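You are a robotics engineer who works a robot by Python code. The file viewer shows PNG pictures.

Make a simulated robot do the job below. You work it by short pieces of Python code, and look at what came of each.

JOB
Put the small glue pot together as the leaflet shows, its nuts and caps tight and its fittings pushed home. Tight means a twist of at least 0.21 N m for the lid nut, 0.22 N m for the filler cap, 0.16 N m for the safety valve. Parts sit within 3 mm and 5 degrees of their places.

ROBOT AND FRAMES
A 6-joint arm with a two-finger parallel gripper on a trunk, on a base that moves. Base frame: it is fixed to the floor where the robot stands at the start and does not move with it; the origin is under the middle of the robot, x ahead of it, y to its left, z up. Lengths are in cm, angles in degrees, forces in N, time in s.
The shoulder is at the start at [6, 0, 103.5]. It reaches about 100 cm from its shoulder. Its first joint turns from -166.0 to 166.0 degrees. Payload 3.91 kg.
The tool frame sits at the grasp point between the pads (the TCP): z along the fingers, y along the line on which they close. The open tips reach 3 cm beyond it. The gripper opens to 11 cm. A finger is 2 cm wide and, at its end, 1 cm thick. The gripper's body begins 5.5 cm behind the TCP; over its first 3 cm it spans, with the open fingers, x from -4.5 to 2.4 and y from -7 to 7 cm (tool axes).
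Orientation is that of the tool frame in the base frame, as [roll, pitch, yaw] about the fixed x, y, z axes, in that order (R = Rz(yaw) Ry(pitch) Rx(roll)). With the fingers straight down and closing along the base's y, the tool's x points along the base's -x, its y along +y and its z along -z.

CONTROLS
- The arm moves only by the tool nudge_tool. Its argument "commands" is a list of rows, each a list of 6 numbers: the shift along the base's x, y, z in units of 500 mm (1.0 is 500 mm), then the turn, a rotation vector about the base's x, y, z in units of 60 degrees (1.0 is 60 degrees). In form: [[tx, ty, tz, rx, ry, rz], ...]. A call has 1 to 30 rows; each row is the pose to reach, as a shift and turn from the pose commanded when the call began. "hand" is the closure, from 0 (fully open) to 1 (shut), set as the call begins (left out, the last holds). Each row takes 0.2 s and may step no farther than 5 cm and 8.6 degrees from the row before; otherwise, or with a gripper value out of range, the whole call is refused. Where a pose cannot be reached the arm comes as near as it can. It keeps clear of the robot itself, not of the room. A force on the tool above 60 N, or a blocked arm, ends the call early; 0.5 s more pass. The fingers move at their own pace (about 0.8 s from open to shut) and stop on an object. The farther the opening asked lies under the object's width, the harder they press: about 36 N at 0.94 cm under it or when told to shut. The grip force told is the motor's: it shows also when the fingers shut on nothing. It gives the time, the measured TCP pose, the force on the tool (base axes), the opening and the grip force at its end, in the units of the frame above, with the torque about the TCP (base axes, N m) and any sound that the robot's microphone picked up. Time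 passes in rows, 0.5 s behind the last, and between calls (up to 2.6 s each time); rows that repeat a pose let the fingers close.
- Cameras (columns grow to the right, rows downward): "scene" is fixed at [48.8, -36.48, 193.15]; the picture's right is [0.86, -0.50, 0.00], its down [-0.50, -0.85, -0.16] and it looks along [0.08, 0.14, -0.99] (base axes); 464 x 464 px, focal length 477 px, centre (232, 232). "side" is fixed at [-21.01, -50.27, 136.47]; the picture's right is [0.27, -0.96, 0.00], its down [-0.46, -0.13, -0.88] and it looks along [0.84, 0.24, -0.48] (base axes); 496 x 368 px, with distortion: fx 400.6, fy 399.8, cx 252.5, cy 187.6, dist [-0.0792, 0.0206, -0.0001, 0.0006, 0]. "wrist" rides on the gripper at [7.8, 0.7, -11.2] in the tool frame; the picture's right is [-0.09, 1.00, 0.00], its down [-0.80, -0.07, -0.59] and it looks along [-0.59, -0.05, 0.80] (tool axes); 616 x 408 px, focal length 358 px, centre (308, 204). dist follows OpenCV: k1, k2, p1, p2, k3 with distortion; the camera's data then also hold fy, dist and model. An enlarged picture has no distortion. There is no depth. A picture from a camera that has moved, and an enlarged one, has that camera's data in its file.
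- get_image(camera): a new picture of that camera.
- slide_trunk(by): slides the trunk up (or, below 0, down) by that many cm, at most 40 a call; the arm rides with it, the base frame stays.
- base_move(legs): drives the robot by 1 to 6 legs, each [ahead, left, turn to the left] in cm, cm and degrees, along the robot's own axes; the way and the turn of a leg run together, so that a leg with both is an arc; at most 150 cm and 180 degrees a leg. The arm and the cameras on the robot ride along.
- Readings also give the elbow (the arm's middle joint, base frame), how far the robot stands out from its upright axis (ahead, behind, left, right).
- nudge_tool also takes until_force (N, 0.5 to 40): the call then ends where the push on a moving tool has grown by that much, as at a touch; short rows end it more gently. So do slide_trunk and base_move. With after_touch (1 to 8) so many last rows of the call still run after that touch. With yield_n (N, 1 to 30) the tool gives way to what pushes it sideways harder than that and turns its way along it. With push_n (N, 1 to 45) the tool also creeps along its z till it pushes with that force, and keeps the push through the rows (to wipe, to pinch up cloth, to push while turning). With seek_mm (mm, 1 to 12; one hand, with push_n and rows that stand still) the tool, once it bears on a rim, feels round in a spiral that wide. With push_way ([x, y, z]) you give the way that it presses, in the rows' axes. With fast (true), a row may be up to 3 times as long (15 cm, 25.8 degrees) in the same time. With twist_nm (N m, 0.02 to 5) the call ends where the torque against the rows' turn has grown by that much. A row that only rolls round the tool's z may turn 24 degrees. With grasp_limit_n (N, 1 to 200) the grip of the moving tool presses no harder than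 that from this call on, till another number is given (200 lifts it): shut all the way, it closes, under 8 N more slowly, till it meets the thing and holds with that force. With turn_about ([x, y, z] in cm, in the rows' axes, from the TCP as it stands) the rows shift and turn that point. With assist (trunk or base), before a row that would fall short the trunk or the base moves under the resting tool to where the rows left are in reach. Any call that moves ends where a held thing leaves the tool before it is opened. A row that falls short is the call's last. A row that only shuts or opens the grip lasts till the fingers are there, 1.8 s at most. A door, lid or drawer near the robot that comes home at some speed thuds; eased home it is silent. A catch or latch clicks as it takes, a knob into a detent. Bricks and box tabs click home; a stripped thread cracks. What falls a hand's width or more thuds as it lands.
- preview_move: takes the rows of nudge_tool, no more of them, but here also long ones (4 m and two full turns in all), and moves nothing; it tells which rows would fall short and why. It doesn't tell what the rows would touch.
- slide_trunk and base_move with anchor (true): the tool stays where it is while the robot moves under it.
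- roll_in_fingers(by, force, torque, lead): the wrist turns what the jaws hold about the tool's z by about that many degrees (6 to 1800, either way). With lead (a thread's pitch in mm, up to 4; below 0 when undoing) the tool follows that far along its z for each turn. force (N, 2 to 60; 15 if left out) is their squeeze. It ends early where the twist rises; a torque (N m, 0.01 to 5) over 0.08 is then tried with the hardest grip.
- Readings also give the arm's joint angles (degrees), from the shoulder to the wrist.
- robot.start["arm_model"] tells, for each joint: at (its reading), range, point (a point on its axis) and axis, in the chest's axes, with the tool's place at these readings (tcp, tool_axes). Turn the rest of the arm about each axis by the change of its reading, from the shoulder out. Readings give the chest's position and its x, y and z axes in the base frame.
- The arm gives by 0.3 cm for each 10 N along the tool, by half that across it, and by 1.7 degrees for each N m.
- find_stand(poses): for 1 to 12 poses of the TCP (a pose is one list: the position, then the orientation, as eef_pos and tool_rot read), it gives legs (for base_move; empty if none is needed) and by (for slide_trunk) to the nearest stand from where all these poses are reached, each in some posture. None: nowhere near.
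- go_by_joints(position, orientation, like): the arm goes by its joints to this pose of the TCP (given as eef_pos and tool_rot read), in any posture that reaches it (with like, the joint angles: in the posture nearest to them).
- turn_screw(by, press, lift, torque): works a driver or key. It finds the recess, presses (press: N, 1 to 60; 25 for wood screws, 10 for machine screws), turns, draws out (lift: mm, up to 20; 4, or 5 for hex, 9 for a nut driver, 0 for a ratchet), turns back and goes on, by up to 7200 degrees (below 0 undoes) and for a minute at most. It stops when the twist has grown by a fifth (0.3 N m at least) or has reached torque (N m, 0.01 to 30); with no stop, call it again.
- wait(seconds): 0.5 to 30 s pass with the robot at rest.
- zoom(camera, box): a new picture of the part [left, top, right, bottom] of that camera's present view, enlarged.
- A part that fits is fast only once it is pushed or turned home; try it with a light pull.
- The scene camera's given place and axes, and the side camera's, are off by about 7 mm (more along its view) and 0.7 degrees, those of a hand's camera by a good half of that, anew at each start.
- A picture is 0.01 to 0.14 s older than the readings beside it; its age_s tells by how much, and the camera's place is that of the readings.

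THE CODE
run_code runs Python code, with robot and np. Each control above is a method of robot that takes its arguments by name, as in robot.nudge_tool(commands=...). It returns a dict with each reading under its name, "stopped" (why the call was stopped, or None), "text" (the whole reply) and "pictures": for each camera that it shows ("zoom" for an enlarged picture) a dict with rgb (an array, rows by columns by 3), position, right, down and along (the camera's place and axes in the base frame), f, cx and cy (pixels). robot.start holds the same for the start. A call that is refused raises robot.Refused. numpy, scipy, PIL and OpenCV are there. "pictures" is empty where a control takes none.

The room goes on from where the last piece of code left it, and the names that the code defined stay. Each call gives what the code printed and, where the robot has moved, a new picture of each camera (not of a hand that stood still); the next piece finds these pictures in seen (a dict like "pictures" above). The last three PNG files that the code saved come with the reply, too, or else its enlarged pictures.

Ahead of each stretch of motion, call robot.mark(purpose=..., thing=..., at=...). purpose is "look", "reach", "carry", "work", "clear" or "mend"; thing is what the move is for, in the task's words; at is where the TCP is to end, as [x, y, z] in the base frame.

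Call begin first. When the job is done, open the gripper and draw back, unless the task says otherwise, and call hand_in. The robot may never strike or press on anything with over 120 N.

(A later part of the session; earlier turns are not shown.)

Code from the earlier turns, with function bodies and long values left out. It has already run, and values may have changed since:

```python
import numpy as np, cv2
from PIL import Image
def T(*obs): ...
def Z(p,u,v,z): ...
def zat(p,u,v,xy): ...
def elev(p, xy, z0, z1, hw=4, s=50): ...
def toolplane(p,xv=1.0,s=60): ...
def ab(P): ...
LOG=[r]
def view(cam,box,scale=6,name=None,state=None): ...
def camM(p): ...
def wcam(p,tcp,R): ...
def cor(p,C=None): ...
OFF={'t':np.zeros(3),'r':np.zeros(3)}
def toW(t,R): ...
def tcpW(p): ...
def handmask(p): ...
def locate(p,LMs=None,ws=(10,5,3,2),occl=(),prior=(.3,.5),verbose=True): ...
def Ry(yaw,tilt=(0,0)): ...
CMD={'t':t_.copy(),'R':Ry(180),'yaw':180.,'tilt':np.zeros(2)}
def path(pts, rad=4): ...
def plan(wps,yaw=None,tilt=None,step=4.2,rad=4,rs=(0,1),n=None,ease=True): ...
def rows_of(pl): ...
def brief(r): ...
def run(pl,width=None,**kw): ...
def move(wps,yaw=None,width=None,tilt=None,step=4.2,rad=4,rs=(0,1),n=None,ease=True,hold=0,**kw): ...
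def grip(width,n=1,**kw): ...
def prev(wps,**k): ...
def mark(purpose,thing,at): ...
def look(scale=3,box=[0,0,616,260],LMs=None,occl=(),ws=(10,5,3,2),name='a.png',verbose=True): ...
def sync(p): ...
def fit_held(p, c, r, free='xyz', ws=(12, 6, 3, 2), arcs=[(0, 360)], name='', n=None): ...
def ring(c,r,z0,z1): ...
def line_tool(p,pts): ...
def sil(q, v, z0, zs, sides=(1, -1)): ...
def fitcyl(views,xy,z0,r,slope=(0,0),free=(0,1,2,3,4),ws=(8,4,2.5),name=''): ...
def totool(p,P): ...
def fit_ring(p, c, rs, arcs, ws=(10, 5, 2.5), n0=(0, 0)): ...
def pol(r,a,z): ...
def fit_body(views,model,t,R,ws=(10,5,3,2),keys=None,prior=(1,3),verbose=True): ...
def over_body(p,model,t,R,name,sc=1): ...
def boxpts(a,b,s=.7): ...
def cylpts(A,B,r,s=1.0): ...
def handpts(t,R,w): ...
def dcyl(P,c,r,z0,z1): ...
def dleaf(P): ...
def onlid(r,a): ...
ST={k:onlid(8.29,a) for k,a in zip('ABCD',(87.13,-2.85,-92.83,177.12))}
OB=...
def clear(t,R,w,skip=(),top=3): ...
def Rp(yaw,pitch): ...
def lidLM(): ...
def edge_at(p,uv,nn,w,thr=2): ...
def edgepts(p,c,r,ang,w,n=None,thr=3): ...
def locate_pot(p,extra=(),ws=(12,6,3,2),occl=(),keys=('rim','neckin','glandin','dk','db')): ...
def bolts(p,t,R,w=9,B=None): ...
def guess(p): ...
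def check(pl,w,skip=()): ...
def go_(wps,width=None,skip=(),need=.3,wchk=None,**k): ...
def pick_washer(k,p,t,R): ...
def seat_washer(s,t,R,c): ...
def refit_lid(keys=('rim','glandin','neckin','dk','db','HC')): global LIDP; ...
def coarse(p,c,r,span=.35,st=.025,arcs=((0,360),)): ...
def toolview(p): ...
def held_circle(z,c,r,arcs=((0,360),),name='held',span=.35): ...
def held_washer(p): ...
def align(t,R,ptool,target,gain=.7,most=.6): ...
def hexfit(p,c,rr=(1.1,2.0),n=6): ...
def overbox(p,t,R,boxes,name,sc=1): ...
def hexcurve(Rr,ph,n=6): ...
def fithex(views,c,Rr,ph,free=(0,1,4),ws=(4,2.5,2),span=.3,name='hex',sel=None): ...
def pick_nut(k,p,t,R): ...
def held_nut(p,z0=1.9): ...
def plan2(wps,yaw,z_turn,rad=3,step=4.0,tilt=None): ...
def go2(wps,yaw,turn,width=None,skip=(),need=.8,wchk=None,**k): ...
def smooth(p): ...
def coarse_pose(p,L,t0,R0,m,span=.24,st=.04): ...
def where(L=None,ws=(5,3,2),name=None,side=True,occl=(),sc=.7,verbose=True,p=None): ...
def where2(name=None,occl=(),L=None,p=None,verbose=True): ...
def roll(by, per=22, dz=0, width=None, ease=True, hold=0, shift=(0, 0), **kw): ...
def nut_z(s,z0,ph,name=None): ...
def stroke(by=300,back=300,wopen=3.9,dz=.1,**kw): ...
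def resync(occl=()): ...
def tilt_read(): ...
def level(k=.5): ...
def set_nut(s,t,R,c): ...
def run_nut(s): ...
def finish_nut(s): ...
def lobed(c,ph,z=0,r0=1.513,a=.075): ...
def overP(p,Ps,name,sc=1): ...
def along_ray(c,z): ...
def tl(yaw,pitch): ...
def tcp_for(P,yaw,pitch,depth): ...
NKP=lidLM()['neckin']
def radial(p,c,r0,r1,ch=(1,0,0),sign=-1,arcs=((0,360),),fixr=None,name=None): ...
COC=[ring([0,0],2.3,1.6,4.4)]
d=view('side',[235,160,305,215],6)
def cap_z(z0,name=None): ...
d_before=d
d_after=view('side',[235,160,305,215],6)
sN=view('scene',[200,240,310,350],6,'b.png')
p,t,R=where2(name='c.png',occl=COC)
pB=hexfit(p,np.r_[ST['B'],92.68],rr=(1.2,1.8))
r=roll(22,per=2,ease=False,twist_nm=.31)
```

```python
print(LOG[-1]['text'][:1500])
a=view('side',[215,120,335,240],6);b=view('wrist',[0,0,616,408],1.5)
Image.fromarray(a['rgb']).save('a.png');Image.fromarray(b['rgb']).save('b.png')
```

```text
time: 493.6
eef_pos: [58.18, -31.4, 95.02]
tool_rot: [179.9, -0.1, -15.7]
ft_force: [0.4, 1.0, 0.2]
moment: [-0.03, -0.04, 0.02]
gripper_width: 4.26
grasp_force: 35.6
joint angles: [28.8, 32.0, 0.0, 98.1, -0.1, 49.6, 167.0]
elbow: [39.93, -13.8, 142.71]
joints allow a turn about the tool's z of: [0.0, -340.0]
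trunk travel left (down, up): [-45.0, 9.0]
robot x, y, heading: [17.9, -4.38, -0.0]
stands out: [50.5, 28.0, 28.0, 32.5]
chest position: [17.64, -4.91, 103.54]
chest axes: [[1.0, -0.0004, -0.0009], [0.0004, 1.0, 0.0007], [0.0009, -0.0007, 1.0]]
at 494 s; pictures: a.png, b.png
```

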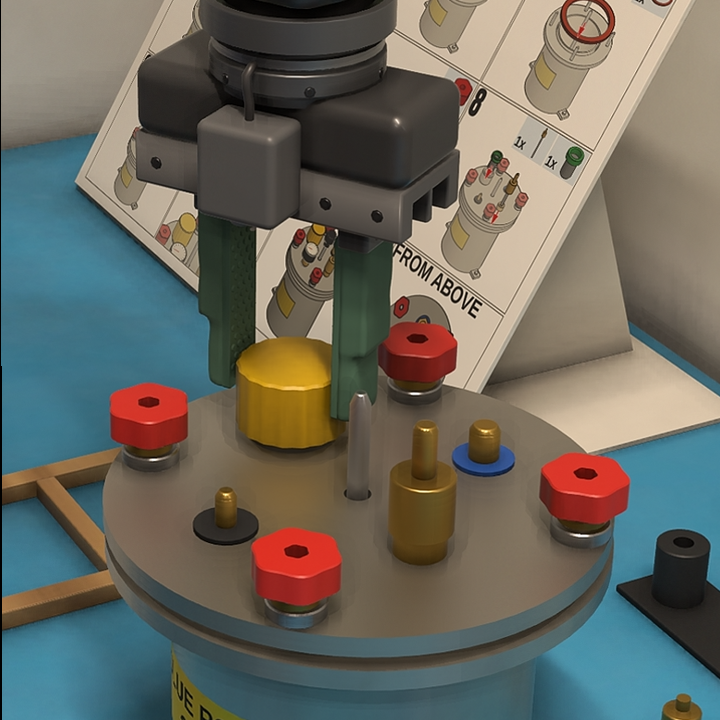

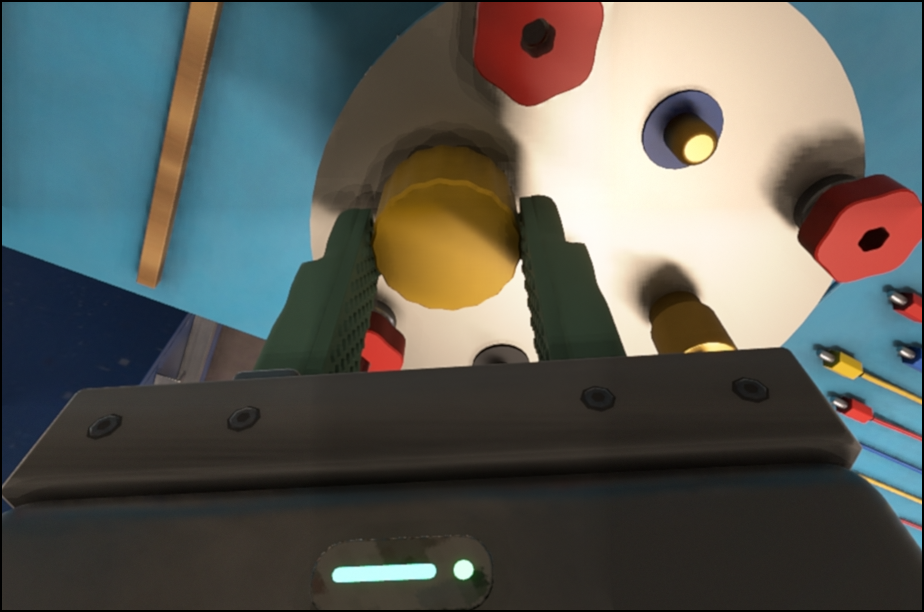

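```python
OB['neck']=(np.array(NKP[:2]),2.2,90,93.45)
mark('work','filler cap',CMD['t'])
t_=CMD['t'].copy()
r=grip(4.95)
r=roll(-132,per=24)
r=grip(0)
print(r['moment'],r['ft_force'])
r=roll(120,per=4,ease=False,dz=-0.08,twist_nm=0.29)
print(r['text'])
a=view('side',[215,120,335,240],6);Image.fromarray(a['rgb']).save('a.png')
```

```text
| time=494.4 pos=[58.17, -31.44, 95.07] rot=[180.0, -0.2, -15.9] force=[0.2, 0.2, 0.0] moment=[0.02, -0.01, 0.01] width=4.99 force=0.0 joint angles=[28.8, 32.0, 0.0, 98.0, -0.1, 49.7, 167.0]  
  > mean force: [0.33, 0.55, -0.57]
  > joints allow a turn about the tool's z of: [0.0, -340.0]
| time=496.4 pos=[58.19, -31.32, 95.21] rot=[179.8, -0.3, 116.3] force=[-0.4, 0.6, -0.4] moment=[0.01, 0.0, -0.02] width=4.99 force=0.1 joint angles=[29.0, 32.0, 0.0, 97.8, 0.5, 50.2, 34.3]  
  > joints allow a turn about the tool's z of: [130.0, -200.0]
| time=497.4 pos=[58.17, -31.36, 95.11] rot=[179.6, -0.5, 116.1] force=[3.0, 0.0, 1.4] moment=[-0.01, 0.01, -0.06] width=4.3 force=35.8 joint angles=[29.0, 32.1, 0.0, 97.7, 0.7, 50.3, 34.4]  
  > mean force: [1.53, 0.38, 1.13]
  > joints allow a turn about the tool's z of: [130.0, -200.0]
[-0.01, 0.01, -0.06] [3.0, 0.0, 1.4]
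| time=500.4 pos=[58.36, -31.36, 95.12] rot=[179.7, -0.4, 71.7] force=[0.3, 0.7, -0.2] moment=[-0.24, -0.33, -0.12] width=4.3 force=35.3 joint angles=[29.0, 32.0, 0.0, 97.8, 0.6, 49.9, 78.8] STOP: stopped in row 13: the torque grew by the amount asked; the commanded pose is now the measured one
  > joints allow a turn about the tool's z of: [90.0, -250.0]
  > stopped in row 13: the torque grew by the amount asked; the commanded pose is now the measured one
time: 500.4
eef_pos: [58.36, -31.36, 95.12]
tool_rot: [179.7, -0.4, 71.7]
ft_force: [0.3, 0.7, -0.2]
moment: [-0.24, -0.33, -0.12]
gripper_width: 4.3
grasp_force: 35.3
joint angles: [29.0, 32.0, 0.0, 97.8, 0.6, 49.9, 78.8]
elbow: [39.64, -14.2, 142.53]
joints allow a turn about the tool's z of: [90.0, -250.0]
trunk travel left (down, up): [-45.0, 9.0]
robot x, y, heading: [17.9, -4.38, -0.0]
stands out: [49.6, 28.0, 28.0, 31.5]
chest position: [17.64, -4.91, 103.53]
chest axes: [[1.0, -0.0004, -0.0009], [0.0004, 1.0, 0.0008], [0.0009, -0.0008, 1.0]]
stopped in row 13: the torque grew by the amount asked; the commanded pose is now the measured one
at 500 s; pictures: scene, wrist, side, a.png
```

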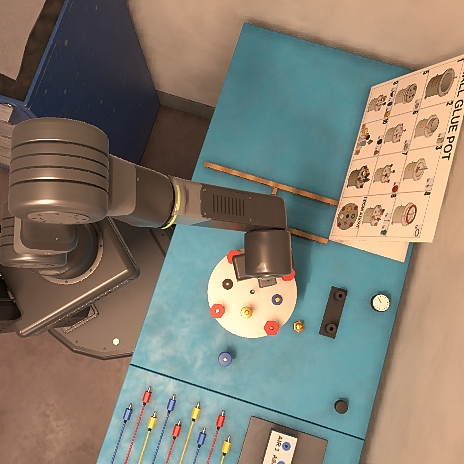

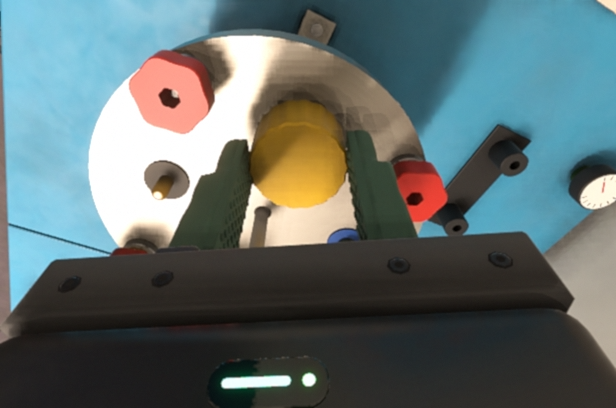

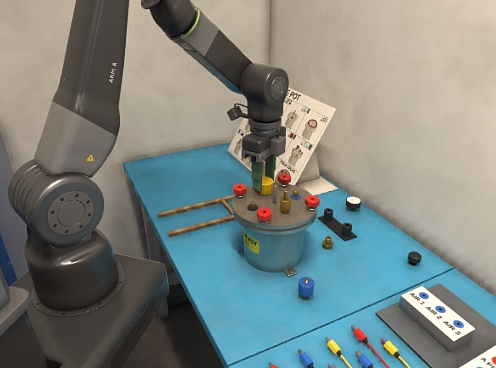

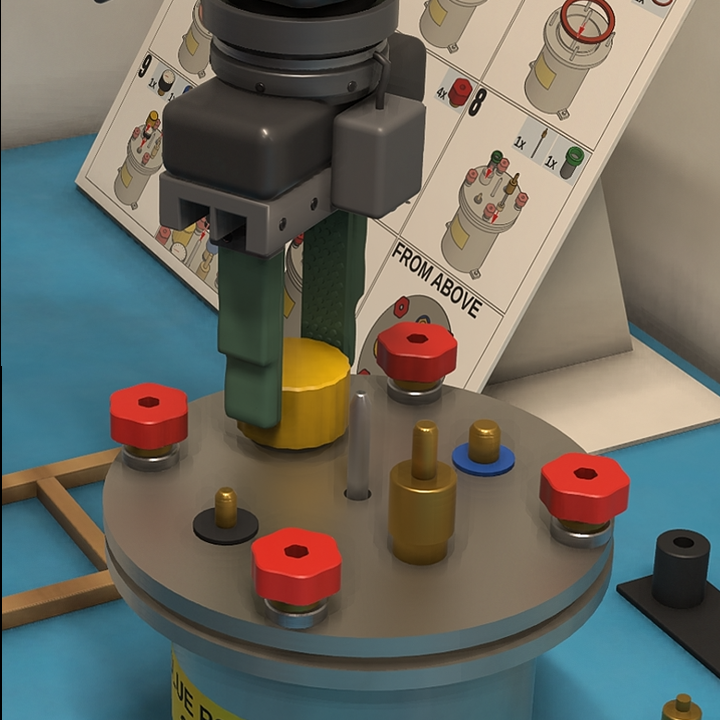

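```python
r=robot.wait(seconds=.6);LOG.append(r);print(r['text'])
print([ (l['time'],l['moment']) for l in LOG if l.get('stopped') and 'torque' in str(l['stopped'])])
cap_z(93.35,'b.png')
a=view('wrist',[200,80,400,230],5);Image.fromarray(a['rgb']).save('a.png')
```

```text
time: 501.0
eef_pos: [58.36, -31.36, 95.12]
tool_rot: [179.7, -0.4, 71.9]
ft_force: [1.2, 0.0, 0.5]
mean force: [0.78, 0.65, 0.51]
moment: [-0.06, -0.07, -0.07]
gripper_width: 4.3
grasp_force: 35.8
joint angles: [29.0, 32.0, 0.0, 97.8, 0.6, 49.9, 78.6]
elbow: [39.64, -14.2, 142.53]
trunk travel left (down, up): [-45.0, 9.0]
robot x, y, heading: [17.9, -4.38, -0.0]
stands out: [49.6, 28.0, 28.0, 31.5]
chest position: [17.64, -4.91, 103.54]
chest axes: [[1.0, -0.0004, -0.0009], [0.0004, 1.0, 0.0008], [0.0009, -0.0008, 1.0]]
[(198.3, [0.01, -0.02, 0.0]), (253.2, [0.0, -0.01, 0.0]), (308.6, [-0.01, -0.02, 0.01]), (375.9, [-0.02, -0.03, 0.01]), (500.4, [-0.24, -0.33, -0.12])]
cap edge z 93.32 score 45
at 501 s; pictures: scene, wrist, side, b.png, a.png
```

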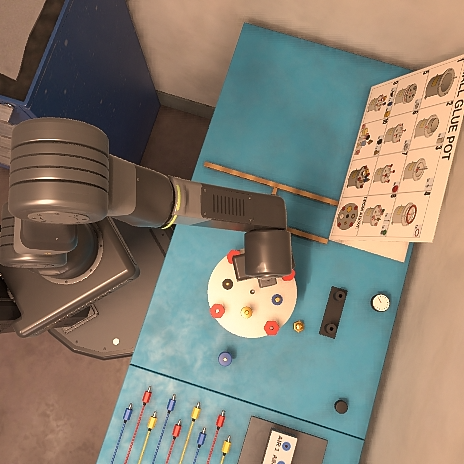

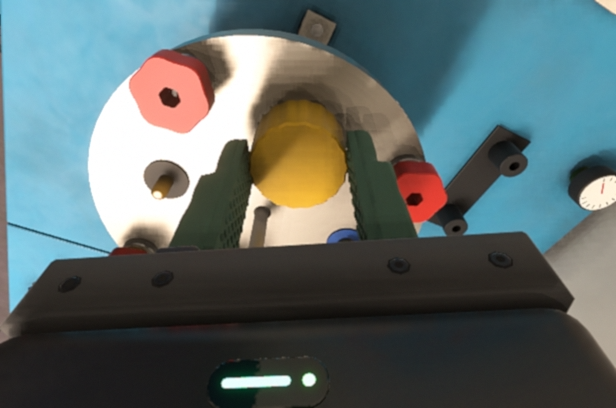

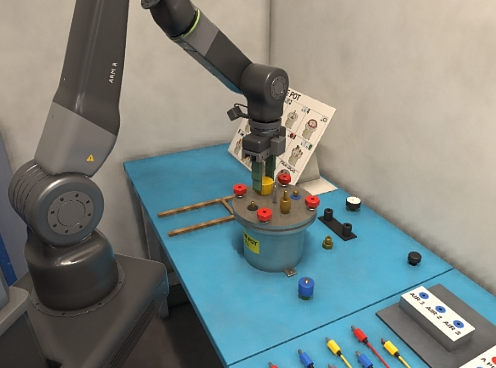

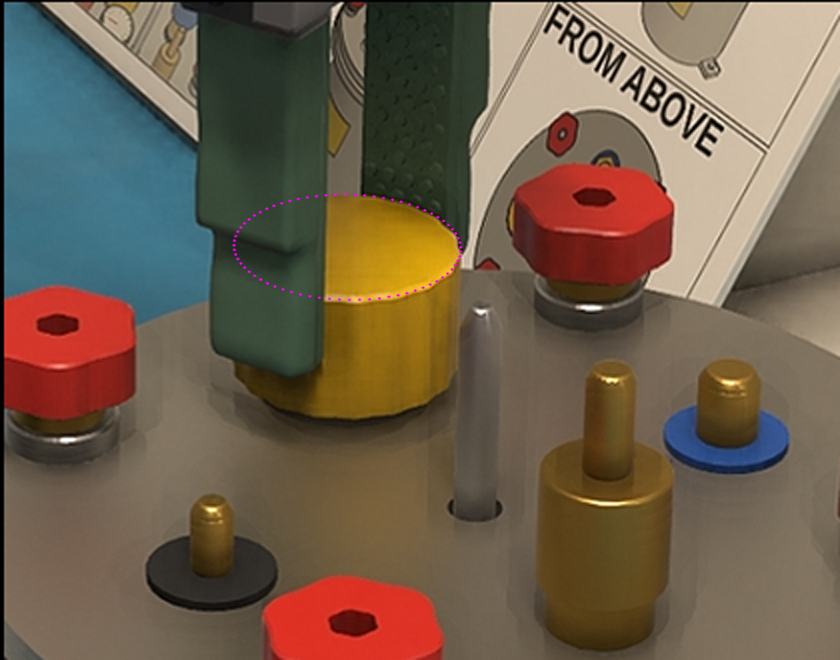

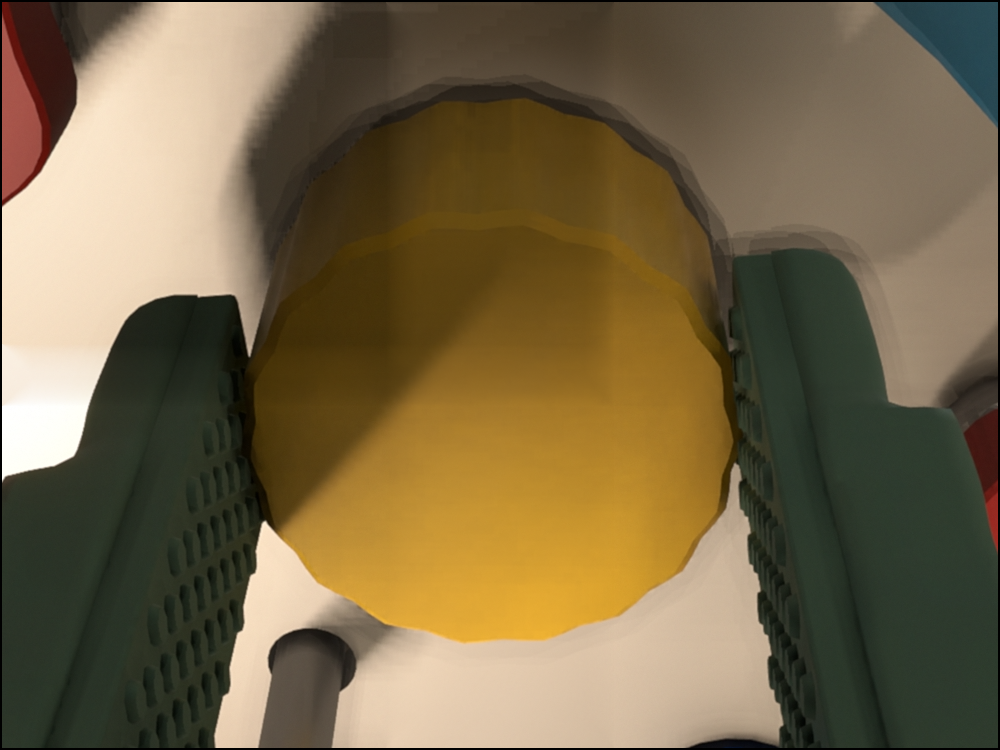

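```python
CMD['yaw']=71.9;CMD['R']=Ry(71.9);CMD['t']=np.array(LOG[-1]['eef_pos'])+OFF['t']
r=roll(12,per=.5,ease=False,twist_nm=0.36)
print(r['text'])
a=view('wrist',[200,80,400,230],5);Image.fromarray(a['rgb']).save('a.png')
```

```text
| time=502.5 pos=[58.36, -31.36, 95.12] rot=[179.7, -0.5, 70.9] force=[2.1, 1.2, 0.3] moment=[-0.27, -0.59, -0.05] width=4.3 force=36.0 joint angles=[29.0, 32.0, 0.0, 97.8, 0.7, 49.9, 79.7] STOP: stopped in row 4: the torque grew by the amount asked; the commanded pose is now the measured one
  > joints allow a turn about the tool's z of: [90.0, -250.0]
  > stopped in row 4: the torque grew by the amount asked; the commanded pose is now the measured one
time: 502.5
eef_pos: [58.36, -31.36, 95.12]
tool_rot: [179.7, -0.5, 70.9]
ft_force: [2.1, 1.2, 0.3]
moment: [-0.27, -0.59, -0.05]
gripper_width: 4.3
grasp_force: 36.0
joint angles: [29.0, 32.0, 0.0, 97.8, 0.7, 49.9, 79.7]
elbow: [39.64, -14.2, 142.53]
joints allow a turn about the tool's z of: [90.0, -250.0]
trunk travel left (down, up): [-45.0, 9.0]
robot x, y, heading: [17.9, -4.38, -0.0]
stands out: [49.6, 28.0, 28.0, 31.5]
chest position: [17.64, -4.91, 103.54]
chest axes: [[1.0, -0.0004, -0.0009], [0.0004, 1.0, 0.0007], [0.0009, -0.0007, 1.0]]
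stopped in row 4: the torque grew by the amount asked; the commanded pose is now the measured one
at 502 s; pictures: scene, wrist, side, a.png
```

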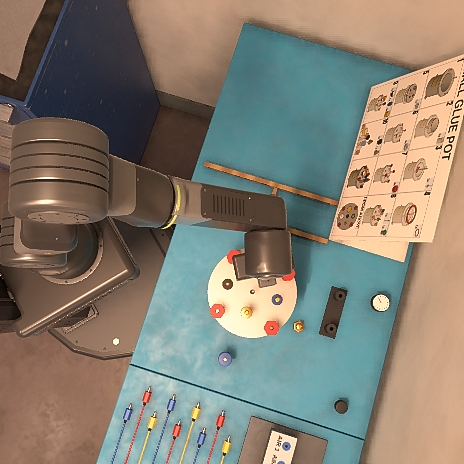

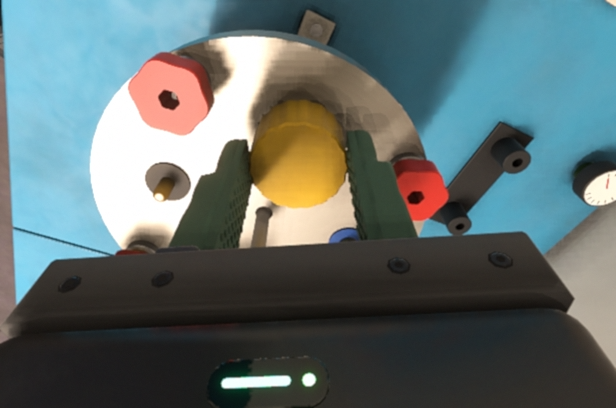

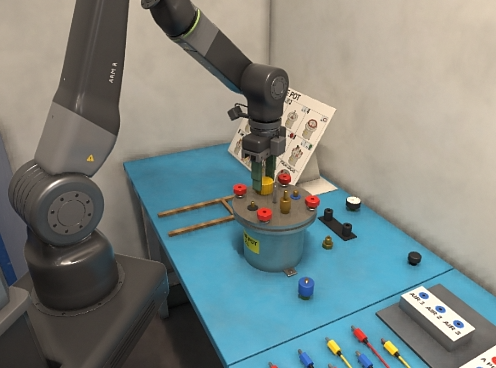

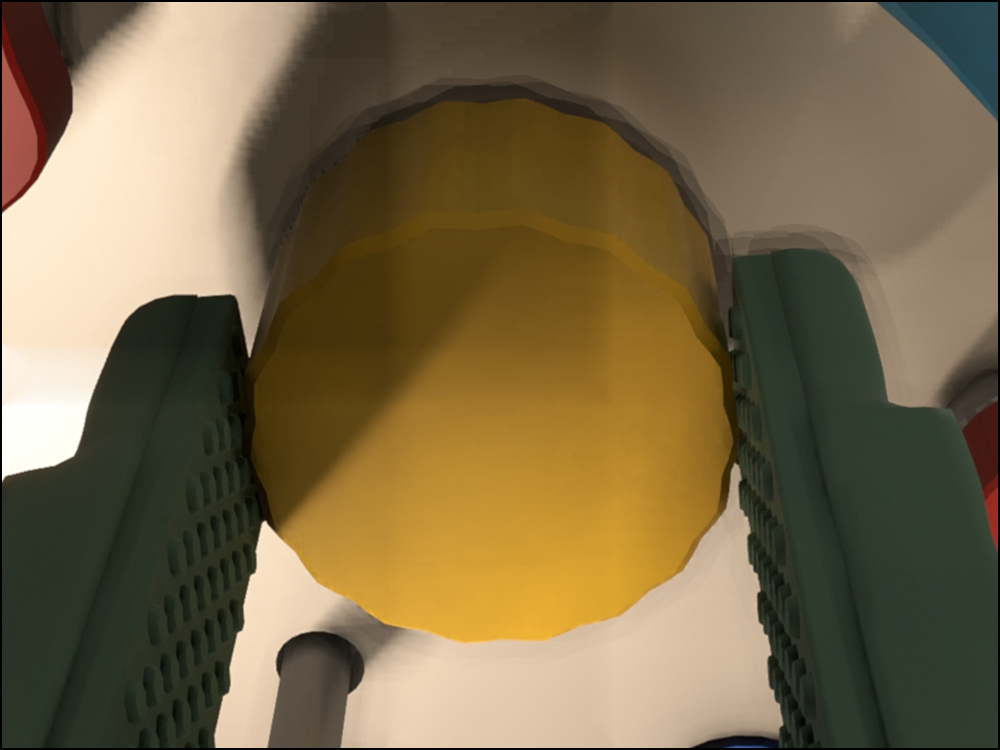

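```python
p1=view('wrist',[200,80,400,230],5)
r=roll(.6,per=.3,ease=False,hold=2)
print(r['text'])
p2=view('wrist',[200,80,400,230],5)
Image.fromarray(np.clip(128+3*(p2['rgb'].astype(int)-p1['rgb']),0,255).astype(np.uint8)).save('a.png')
```

```text
| time=503.4 pos=[58.36, -31.36, 95.12] rot=[179.8, -0.6, 70.7] force=[-0.9, 1.8, -0.8] moment=[-0.17, -0.41, 0.21] width=4.3 force=35.9 joint angles=[29.0, 32.1, 0.0, 97.7, 0.8, 50.0, 79.8]  
  > mean force: [-0.04, 1.06, 0.58]
  > joints allow a turn about the tool's z of: [90.0, -250.0]
time: 503.4
eef_pos: [58.36, -31.36, 95.12]
tool_rot: [179.8, -0.6, 70.7]
ft_force: [-0.9, 1.8, -0.8]
mean force: [-0.04, 1.06, 0.58]
moment: [-0.17, -0.41, 0.21]
gripper_width: 4.3
grasp_force: 35.9
joint angles: [29.0, 32.1, 0.0, 97.7, 0.8, 50.0, 79.8]
elbow: [39.85, -13.61, 142.65]
joints allow a turn about the tool's z of: [90.0, -250.0]
trunk travel left (down, up): [-45.0, 9.0]
robot x, y, heading: [17.9, -4.38, -0.0]
stands out: [49.6, 28.0, 28.0, 31.5]
chest position: [17.63, -4.91, 103.54]
chest axes: [[1.0, -0.0004, -0.0008], [0.0004, 1.0, 0.0007], [0.0008, -0.0007, 1.0]]
at 503 s; pictures: scene, wrist, side, a.png
```

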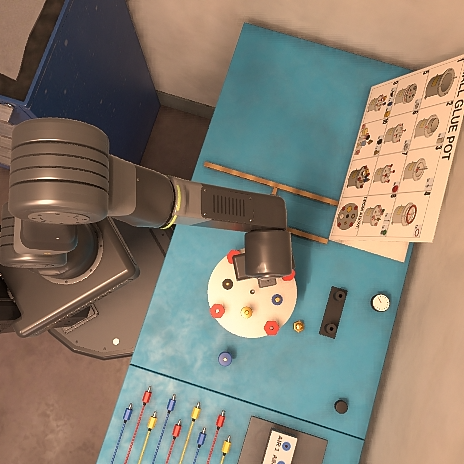

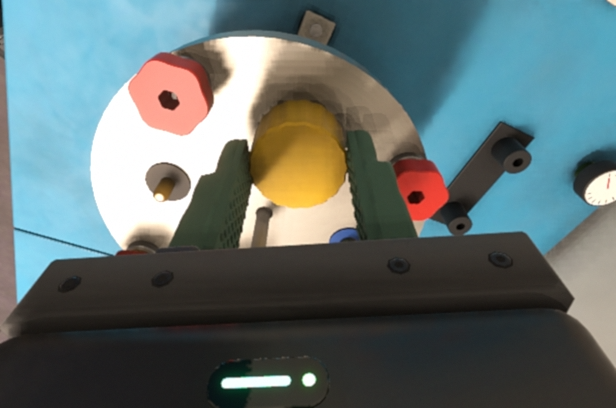

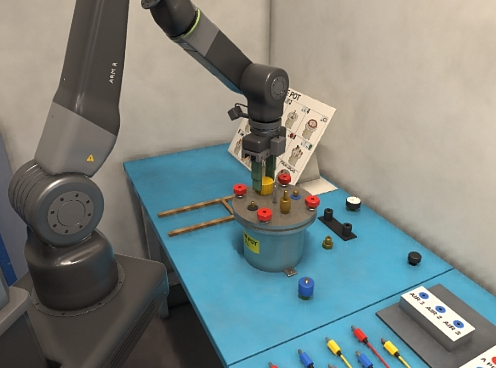

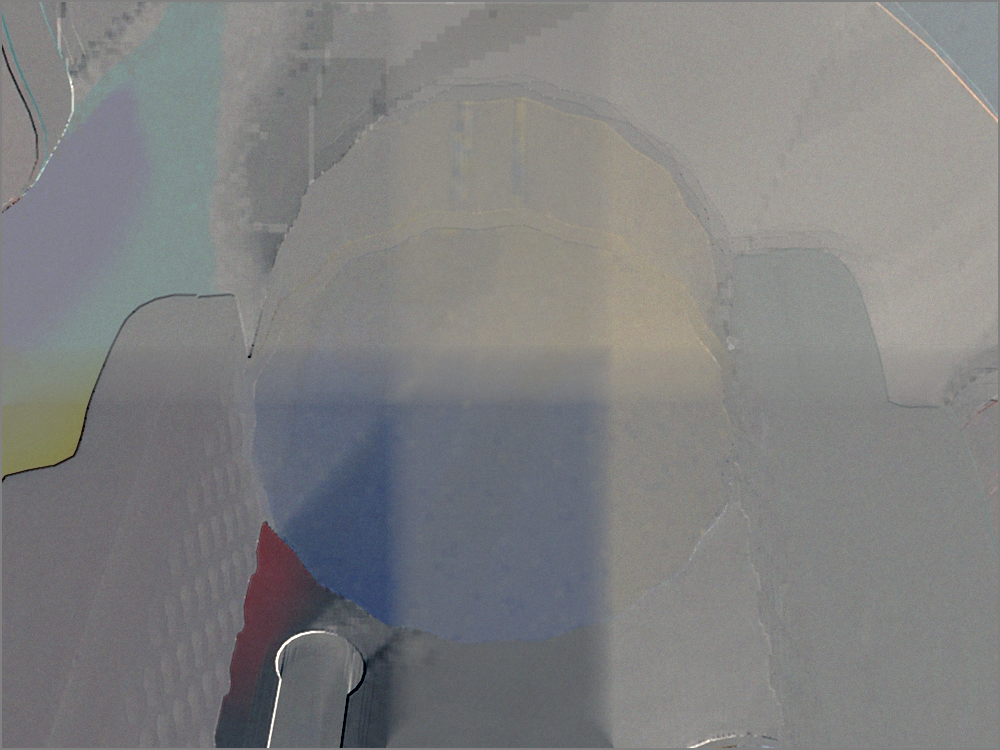

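```python
r=roll(.35,per=.35,ease=False,hold=1)
print(r['text'])
p3=view('wrist',[0,0,616,260],3)
Image.fromarray(p3['rgb']).resize((924,390)).save('a.png')
```

```text
| time=504.0 pos=[58.36, -31.36, 95.12] rot=[179.8, -0.7, 70.7] force=[0.3, 0.8, 1.4] moment=[-0.12, -0.15, 0.32] width=4.3 force=36.1 joint angles=[29.0, 32.0, 0.0, 97.8, 0.8, 50.0, 79.8]  
  > joints allow a turn about the tool's z of: [90.0, -250.0]
time: 504.0
eef_pos: [58.36, -31.36, 95.12]
tool_rot: [179.8, -0.7, 70.7]
ft_force: [0.3, 0.8, 1.4]
moment: [-0.12, -0.15, 0.32]
gripper_width: 4.3
grasp_force: 36.1
joint angles: [29.0, 32.0, 0.0, 97.8, 0.8, 50.0, 79.8]
elbow: [39.73, -13.95, 142.73]
joints allow a turn about the tool's z of: [90.0, -250.0]
trunk travel left (down, up): [-45.0, 9.0]
robot x, y, heading: [17.9, -4.38, -0.0]
stands out: [49.6, 28.0, 28.0, 31.5]
chest position: [17.66, -4.92, 103.54]
chest axes: [[1.0, -0.0004, -0.0011], [0.0004, 1.0, 0.0009], [0.0011, -0.0009, 1.0]]
at 504 s; pictures: scene, wrist, side, a.png
```

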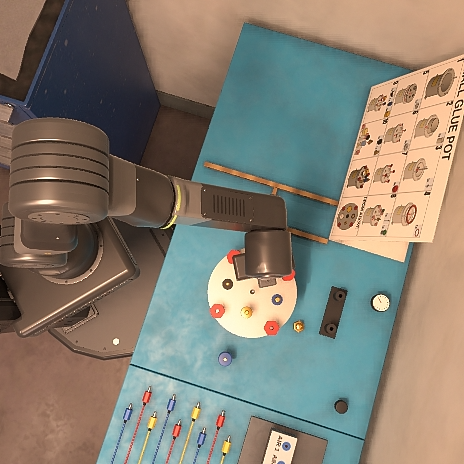

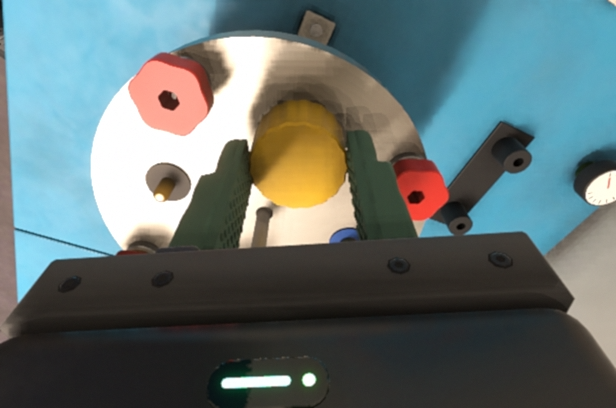

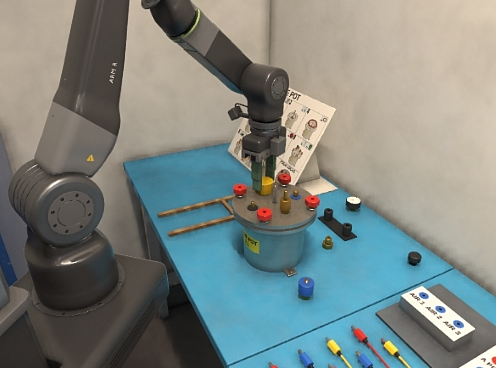

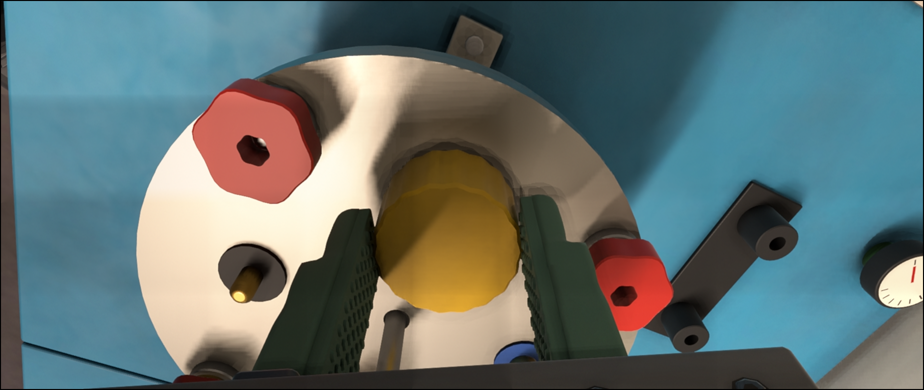

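```python
mark('clear','filler cap',CMD['t']+[0,0,2.4])
grip(4.9)
p,t,R=resync()
print(CMD)
tA=np.r_[ST['A'],94.6]
yawA=77.6
wps=[np.r_[t[:2],97.7],np.r_[ST['A'],97.7],tA+[0,0,.0]]
pl=plan2(wps,yawA,(0.2,0.8),rad=1.2,step=2.5)
print(len(pl),check(pl,4.9,('neck','nutA')))
for q in pl: print(np.round(q[0],2),round(q[1],1),clear(q[0],Ry(q[1]),4.9))
Image.fromarray(p['rgb']).resize((924,390)).save('a.png')
```

```text
| time=504.8 pos=[58.17, -31.28, 95.15] rot=[179.8, -0.6, 70.1] force=[1.1, -0.3, 1.1] moment=[0.0, -0.01, -0.01] width=4.92 force=0.0 joint angles=[29.1, 32.0, 0.0, 97.8, 0.8, 50.1, 80.3]  
  > mean force: [1.75, -0.23, -0.58]
  > joints allow a turn about the tool's z of: [90.0, -250.0]
tcpW [ 58.38 -31.14  95.27] vs stiff [-0. -0.  0.] W-cmd [ 0.08 -0.01  0.  ]
{'t': array([ 58.38, -31.14,  95.27]), 'R': array([[ 0.34,  0.94,  0.  ],
       [ 0.94, -0.34, -0.  ],
       [-0.  ,  0.  , -1.  ]]), 'yaw': np.float64(70.1), 'tilt': array([0., 0.])}
clearance [((0.9, 'finger', 'nutB'), 0), ((1.3, 'finger', 'flange'), 6), ((1.8, 'finger', 'flange'), 5)] rows 7
7 0.9
[ 58.38 -31.14  95.79] 70.1 ([(0.1, 'finger', 'neck'), (0.9, 'finger', 'nutB'), (0.9, 'finger', 'nutA')], 45.0)
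[ 58.25 -30.97  97.3 ] 70.2 ([(0.9, 'finger', 'neck'), (1.7, 'finger', 'nutA'), (1.9, 'finger', 'nutB')], 45.3)
[ 57.08 -29.41  97.7 ] 72.6 ([(1.2, 'finger', 'neck'), (2.0, 'finger', 'nutA'), (3.7, 'finger', 'nutB')], 43.6)
[ 55.83 -27.75  97.7 ] 75.1 ([(1.2, 'finger', 'neck'), (2.0, 'finger', 'nutA'), (4.0, 'finger', 'nipK')], 41.7)
[ 54.94 -26.57  96.67] 77.5 ([(0.8, 'finger', 'neck'), (1.2, 'finger', 'nutA'), (3.4, 'finger', 'flange')], 40.0)
[ 54.94 -26.56  95.12] 77.6 ([(0.8, 'finger', 'neck'), (0.8, 'finger', 'nutA'), (1.8, 'finger', 'flange')], 39.5)
[ 54.94 -26.56  94.6 ] 77.6 ([(0.8, 'finger', 'neck'), (0.8, 'finger', 'nutA'), (1.3, 'finger', 'flange')], 39.4)
at 505 s; pictures: scene, wrist, side, a.png
```

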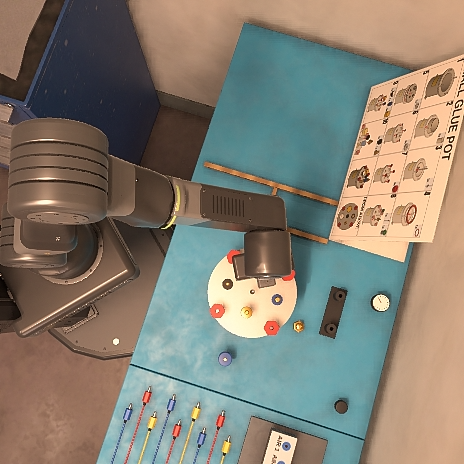

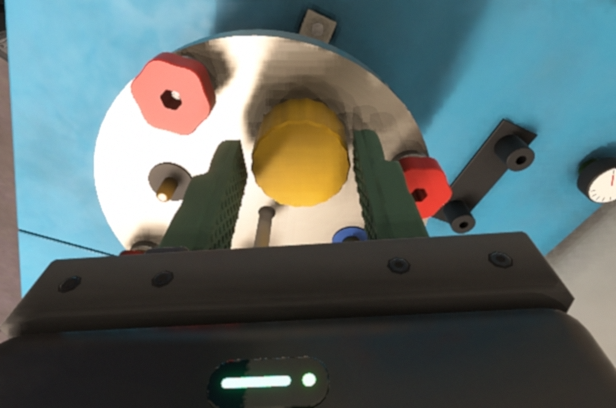

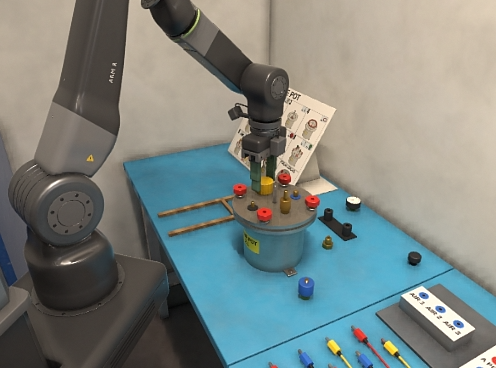

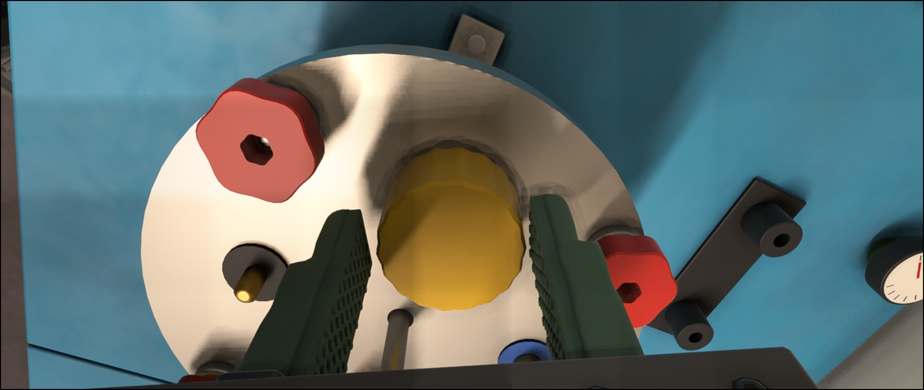

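```python
level(.7)
mark('mend','lid nut',tA)
wps=[np.r_[t[:2],97.9],np.r_[ST['A'],97.9],tA]
r=go2(wps,yawA,(0.2,0.8),skip=('neck','nutA'),need=.7,rad=1.2,step=2.5,tilt=(0,0))
p,t,R=where2(name='a.png');CMD['t']=t.copy()
```

```text
tilt [ 0.5  -0.39]
clearance [((0.9, 'finger', 'nutB'), 0), ((1.3, 'finger', 'flange'), 6), ((1.8, 'finger', 'flange'), 5)] rows 7
| time=506.6 pos=[54.82, -26.64, 94.44] rot=[180.0, -0.1, 77.4] force=[-0.4, -0.9, -0.3] moment=[0.03, 0.0, 0.03] width=4.92 force=0.1 joint angles=[25.2, 27.6, 0.0, 107.3, 0.1, 45.0, 77.3]  
  > joints allow a turn about the tool's z of: [90.0, -250.0]
rim:0.2(43)
tcpW [ 55.01 -26.51  94.55] W-read [0.19 0.13 0.11] rot [ 0.01 -0.    0.01]
tcpW [ 55.01 -26.51  94.55] vs stiff [ 0.   -0.   -0.01] W-cmd [ 0.08  0.05 -0.05]
at 507 s; pictures: scene, wrist, side, a.png
```

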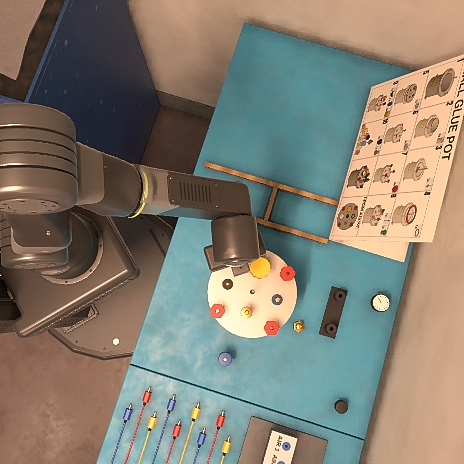

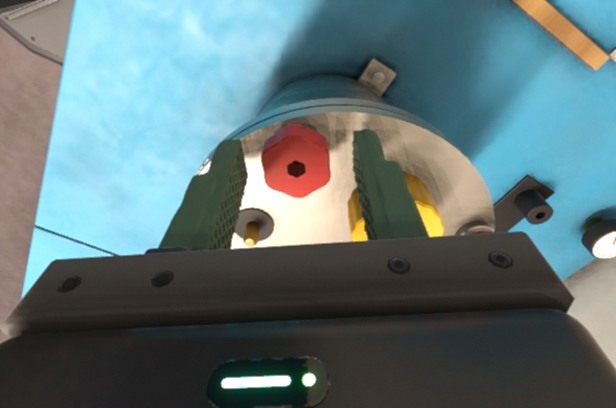

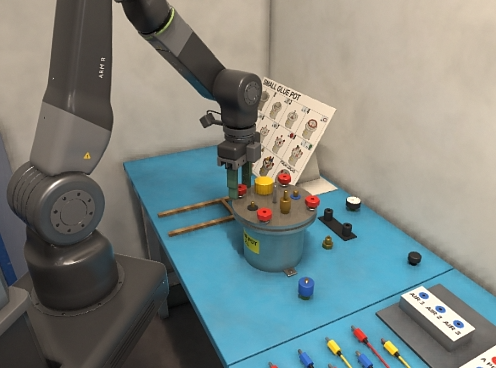

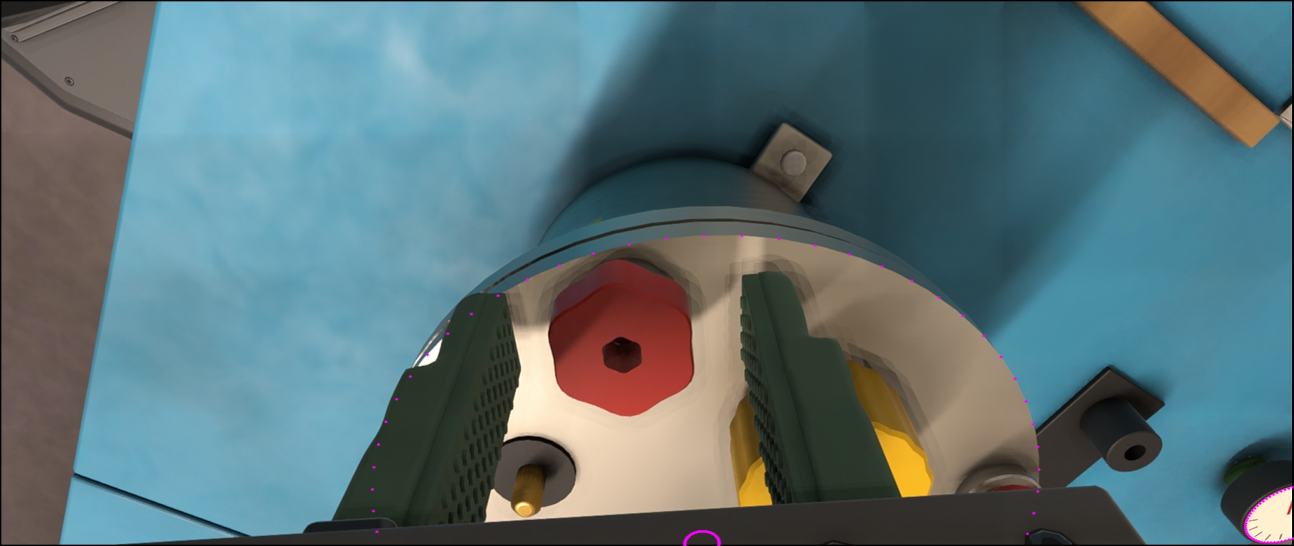

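```python
g=CMD['t']+.7*(tA-CMD['t'])
r=move([g],width=0,n=2,ease=False,hold=2)
if r['grasp_force']<30: r=grip(0)
print(r['moment'],r['ft_force'])
r=roll(75,per=3,ease=False,dz=-0.02,twist_nm=0.28)
print(r['text'])
a=view('wrist',[200,80,400,230],5);Image.fromarray(a['rgb']).save('a.png')
```

```text
| time=508.0 pos=[54.76, -26.73, 94.53] rot=[-179.9, -0.1, 77.4] force=[-3.5, 2.0, 0.5] moment=[-0.08, 0.03, -0.07] width=3.09 force=36.5 joint angles=[25.3, 27.6, 0.0, 107.3, 0.2, 45.2, 77.2]  
  > mean force: [-1.53, 1.12, 0.24]
  > joints allow a turn about the tool's z of: [90.0, -250.0]
[-0.08, 0.03, -0.07] [-3.5, 2.0, 0.5]
| time=508.8 pos=[54.73, -26.78, 94.54] rot=[179.8, -0.1, 75.8] force=[0.9, 0.9, -0.6] moment=[-0.06, -0.27, -0.4] width=3.09 force=35.5 joint angles=[25.4, 27.5, 0.0, 107.4, 0.2, 44.9, 78.5] STOP: stopped in row 2: the torque grew by the amount asked; the commanded pose is now the measured one
  > joints allow a turn about the tool's z of: [90.0, -250.0]
  > stopped in row 2: the torque grew by the amount asked; the commanded pose is now the measured one
time: 508.8
eef_pos: [54.73, -26.78, 94.54]
tool_rot: [179.8, -0.1, 75.8]
ft_force: [0.9, 0.9, -0.6]
moment: [-0.06, -0.27, -0.4]
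gripper_width: 3.09
grasp_force: 35.5
joint angles: [25.4, 27.5, 0.0, 107.4, 0.2, 44.9, 78.5]
elbow: [37.82, -11.62, 143.89]
joints allow a turn about the tool's z of: [90.0, -250.0]
trunk travel left (down, up): [-45.0, 9.0]
robot x, y, heading: [17.9, -4.38, -0.0]
stands out: [45.7, 28.0, 28.0, 28.0]
chest position: [17.61, -4.89, 103.54]
chest axes: [[1.0, -0.0005, -0.0006], [0.0005, 1.0, 0.0006], [0.0006, -0.0006, 1.0]]
stopped in row 2: the torque grew by the amount asked; the commanded pose is now the measured one
at 509 s; pictures: scene, wrist, side, a.png
```

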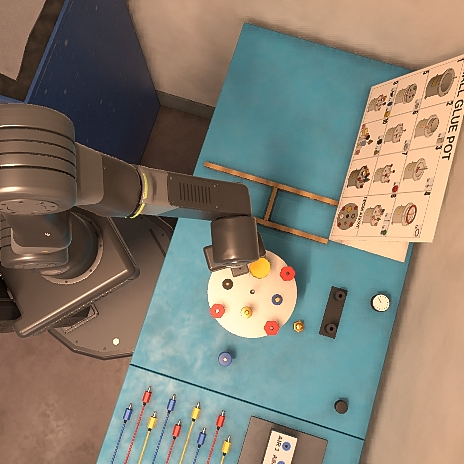

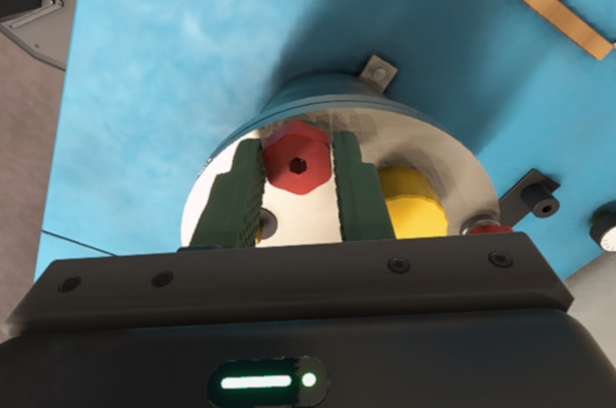

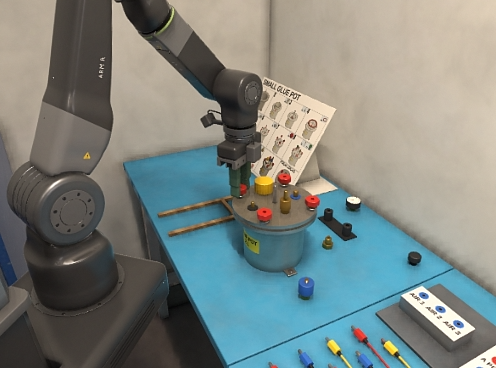

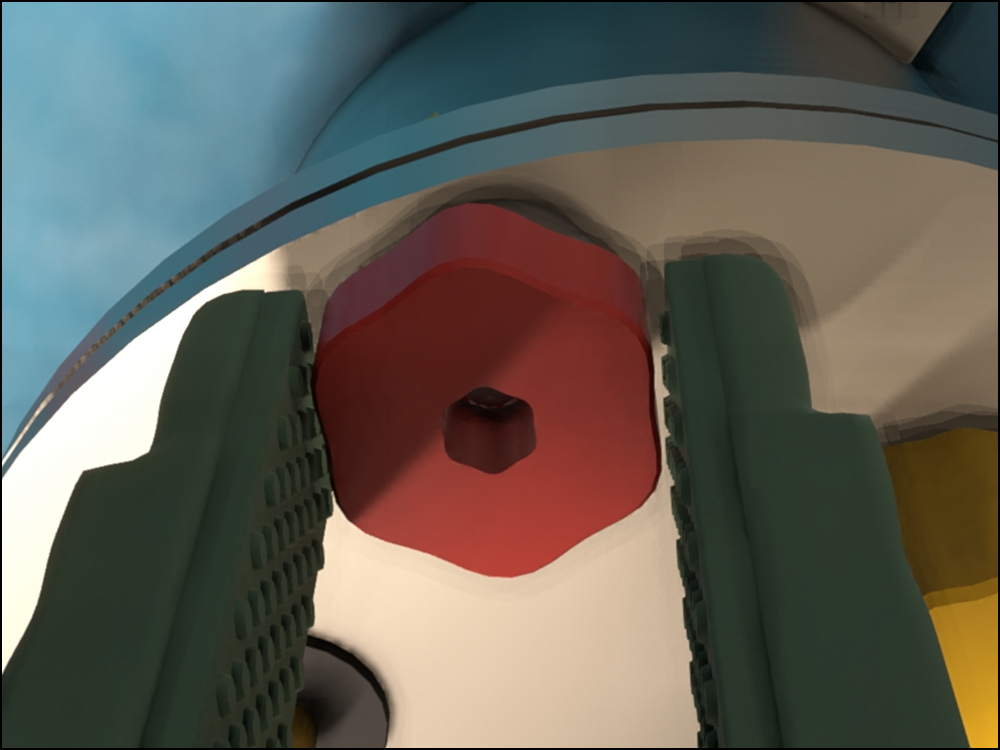

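```python
r=roll(1.0,per=.5,ease=False,hold=2)
print(r['moment'])
a=view('wrist',[200,80,400,230],5);Image.fromarray(a['rgb']).save('a.png')
```

```text
| time=509.7 pos=[54.73, -26.78, 94.53] rot=[179.9, -0.2, 75.8] force=[3.1, 0.2, -0.3] moment=[-0.04, 0.01, 0.3] width=3.09 force=36.1 joint angles=[25.4, 27.5, 0.0, 107.3, 0.2, 45.1, 78.5]  
  > mean force: [1.28, -0.08, 1.7]
  > joints allow a turn about the tool's z of: [90.0, -250.0]
[-0.04, 0.01, 0.3]
at 510 s; pictures: scene, wrist, side, a.png
```

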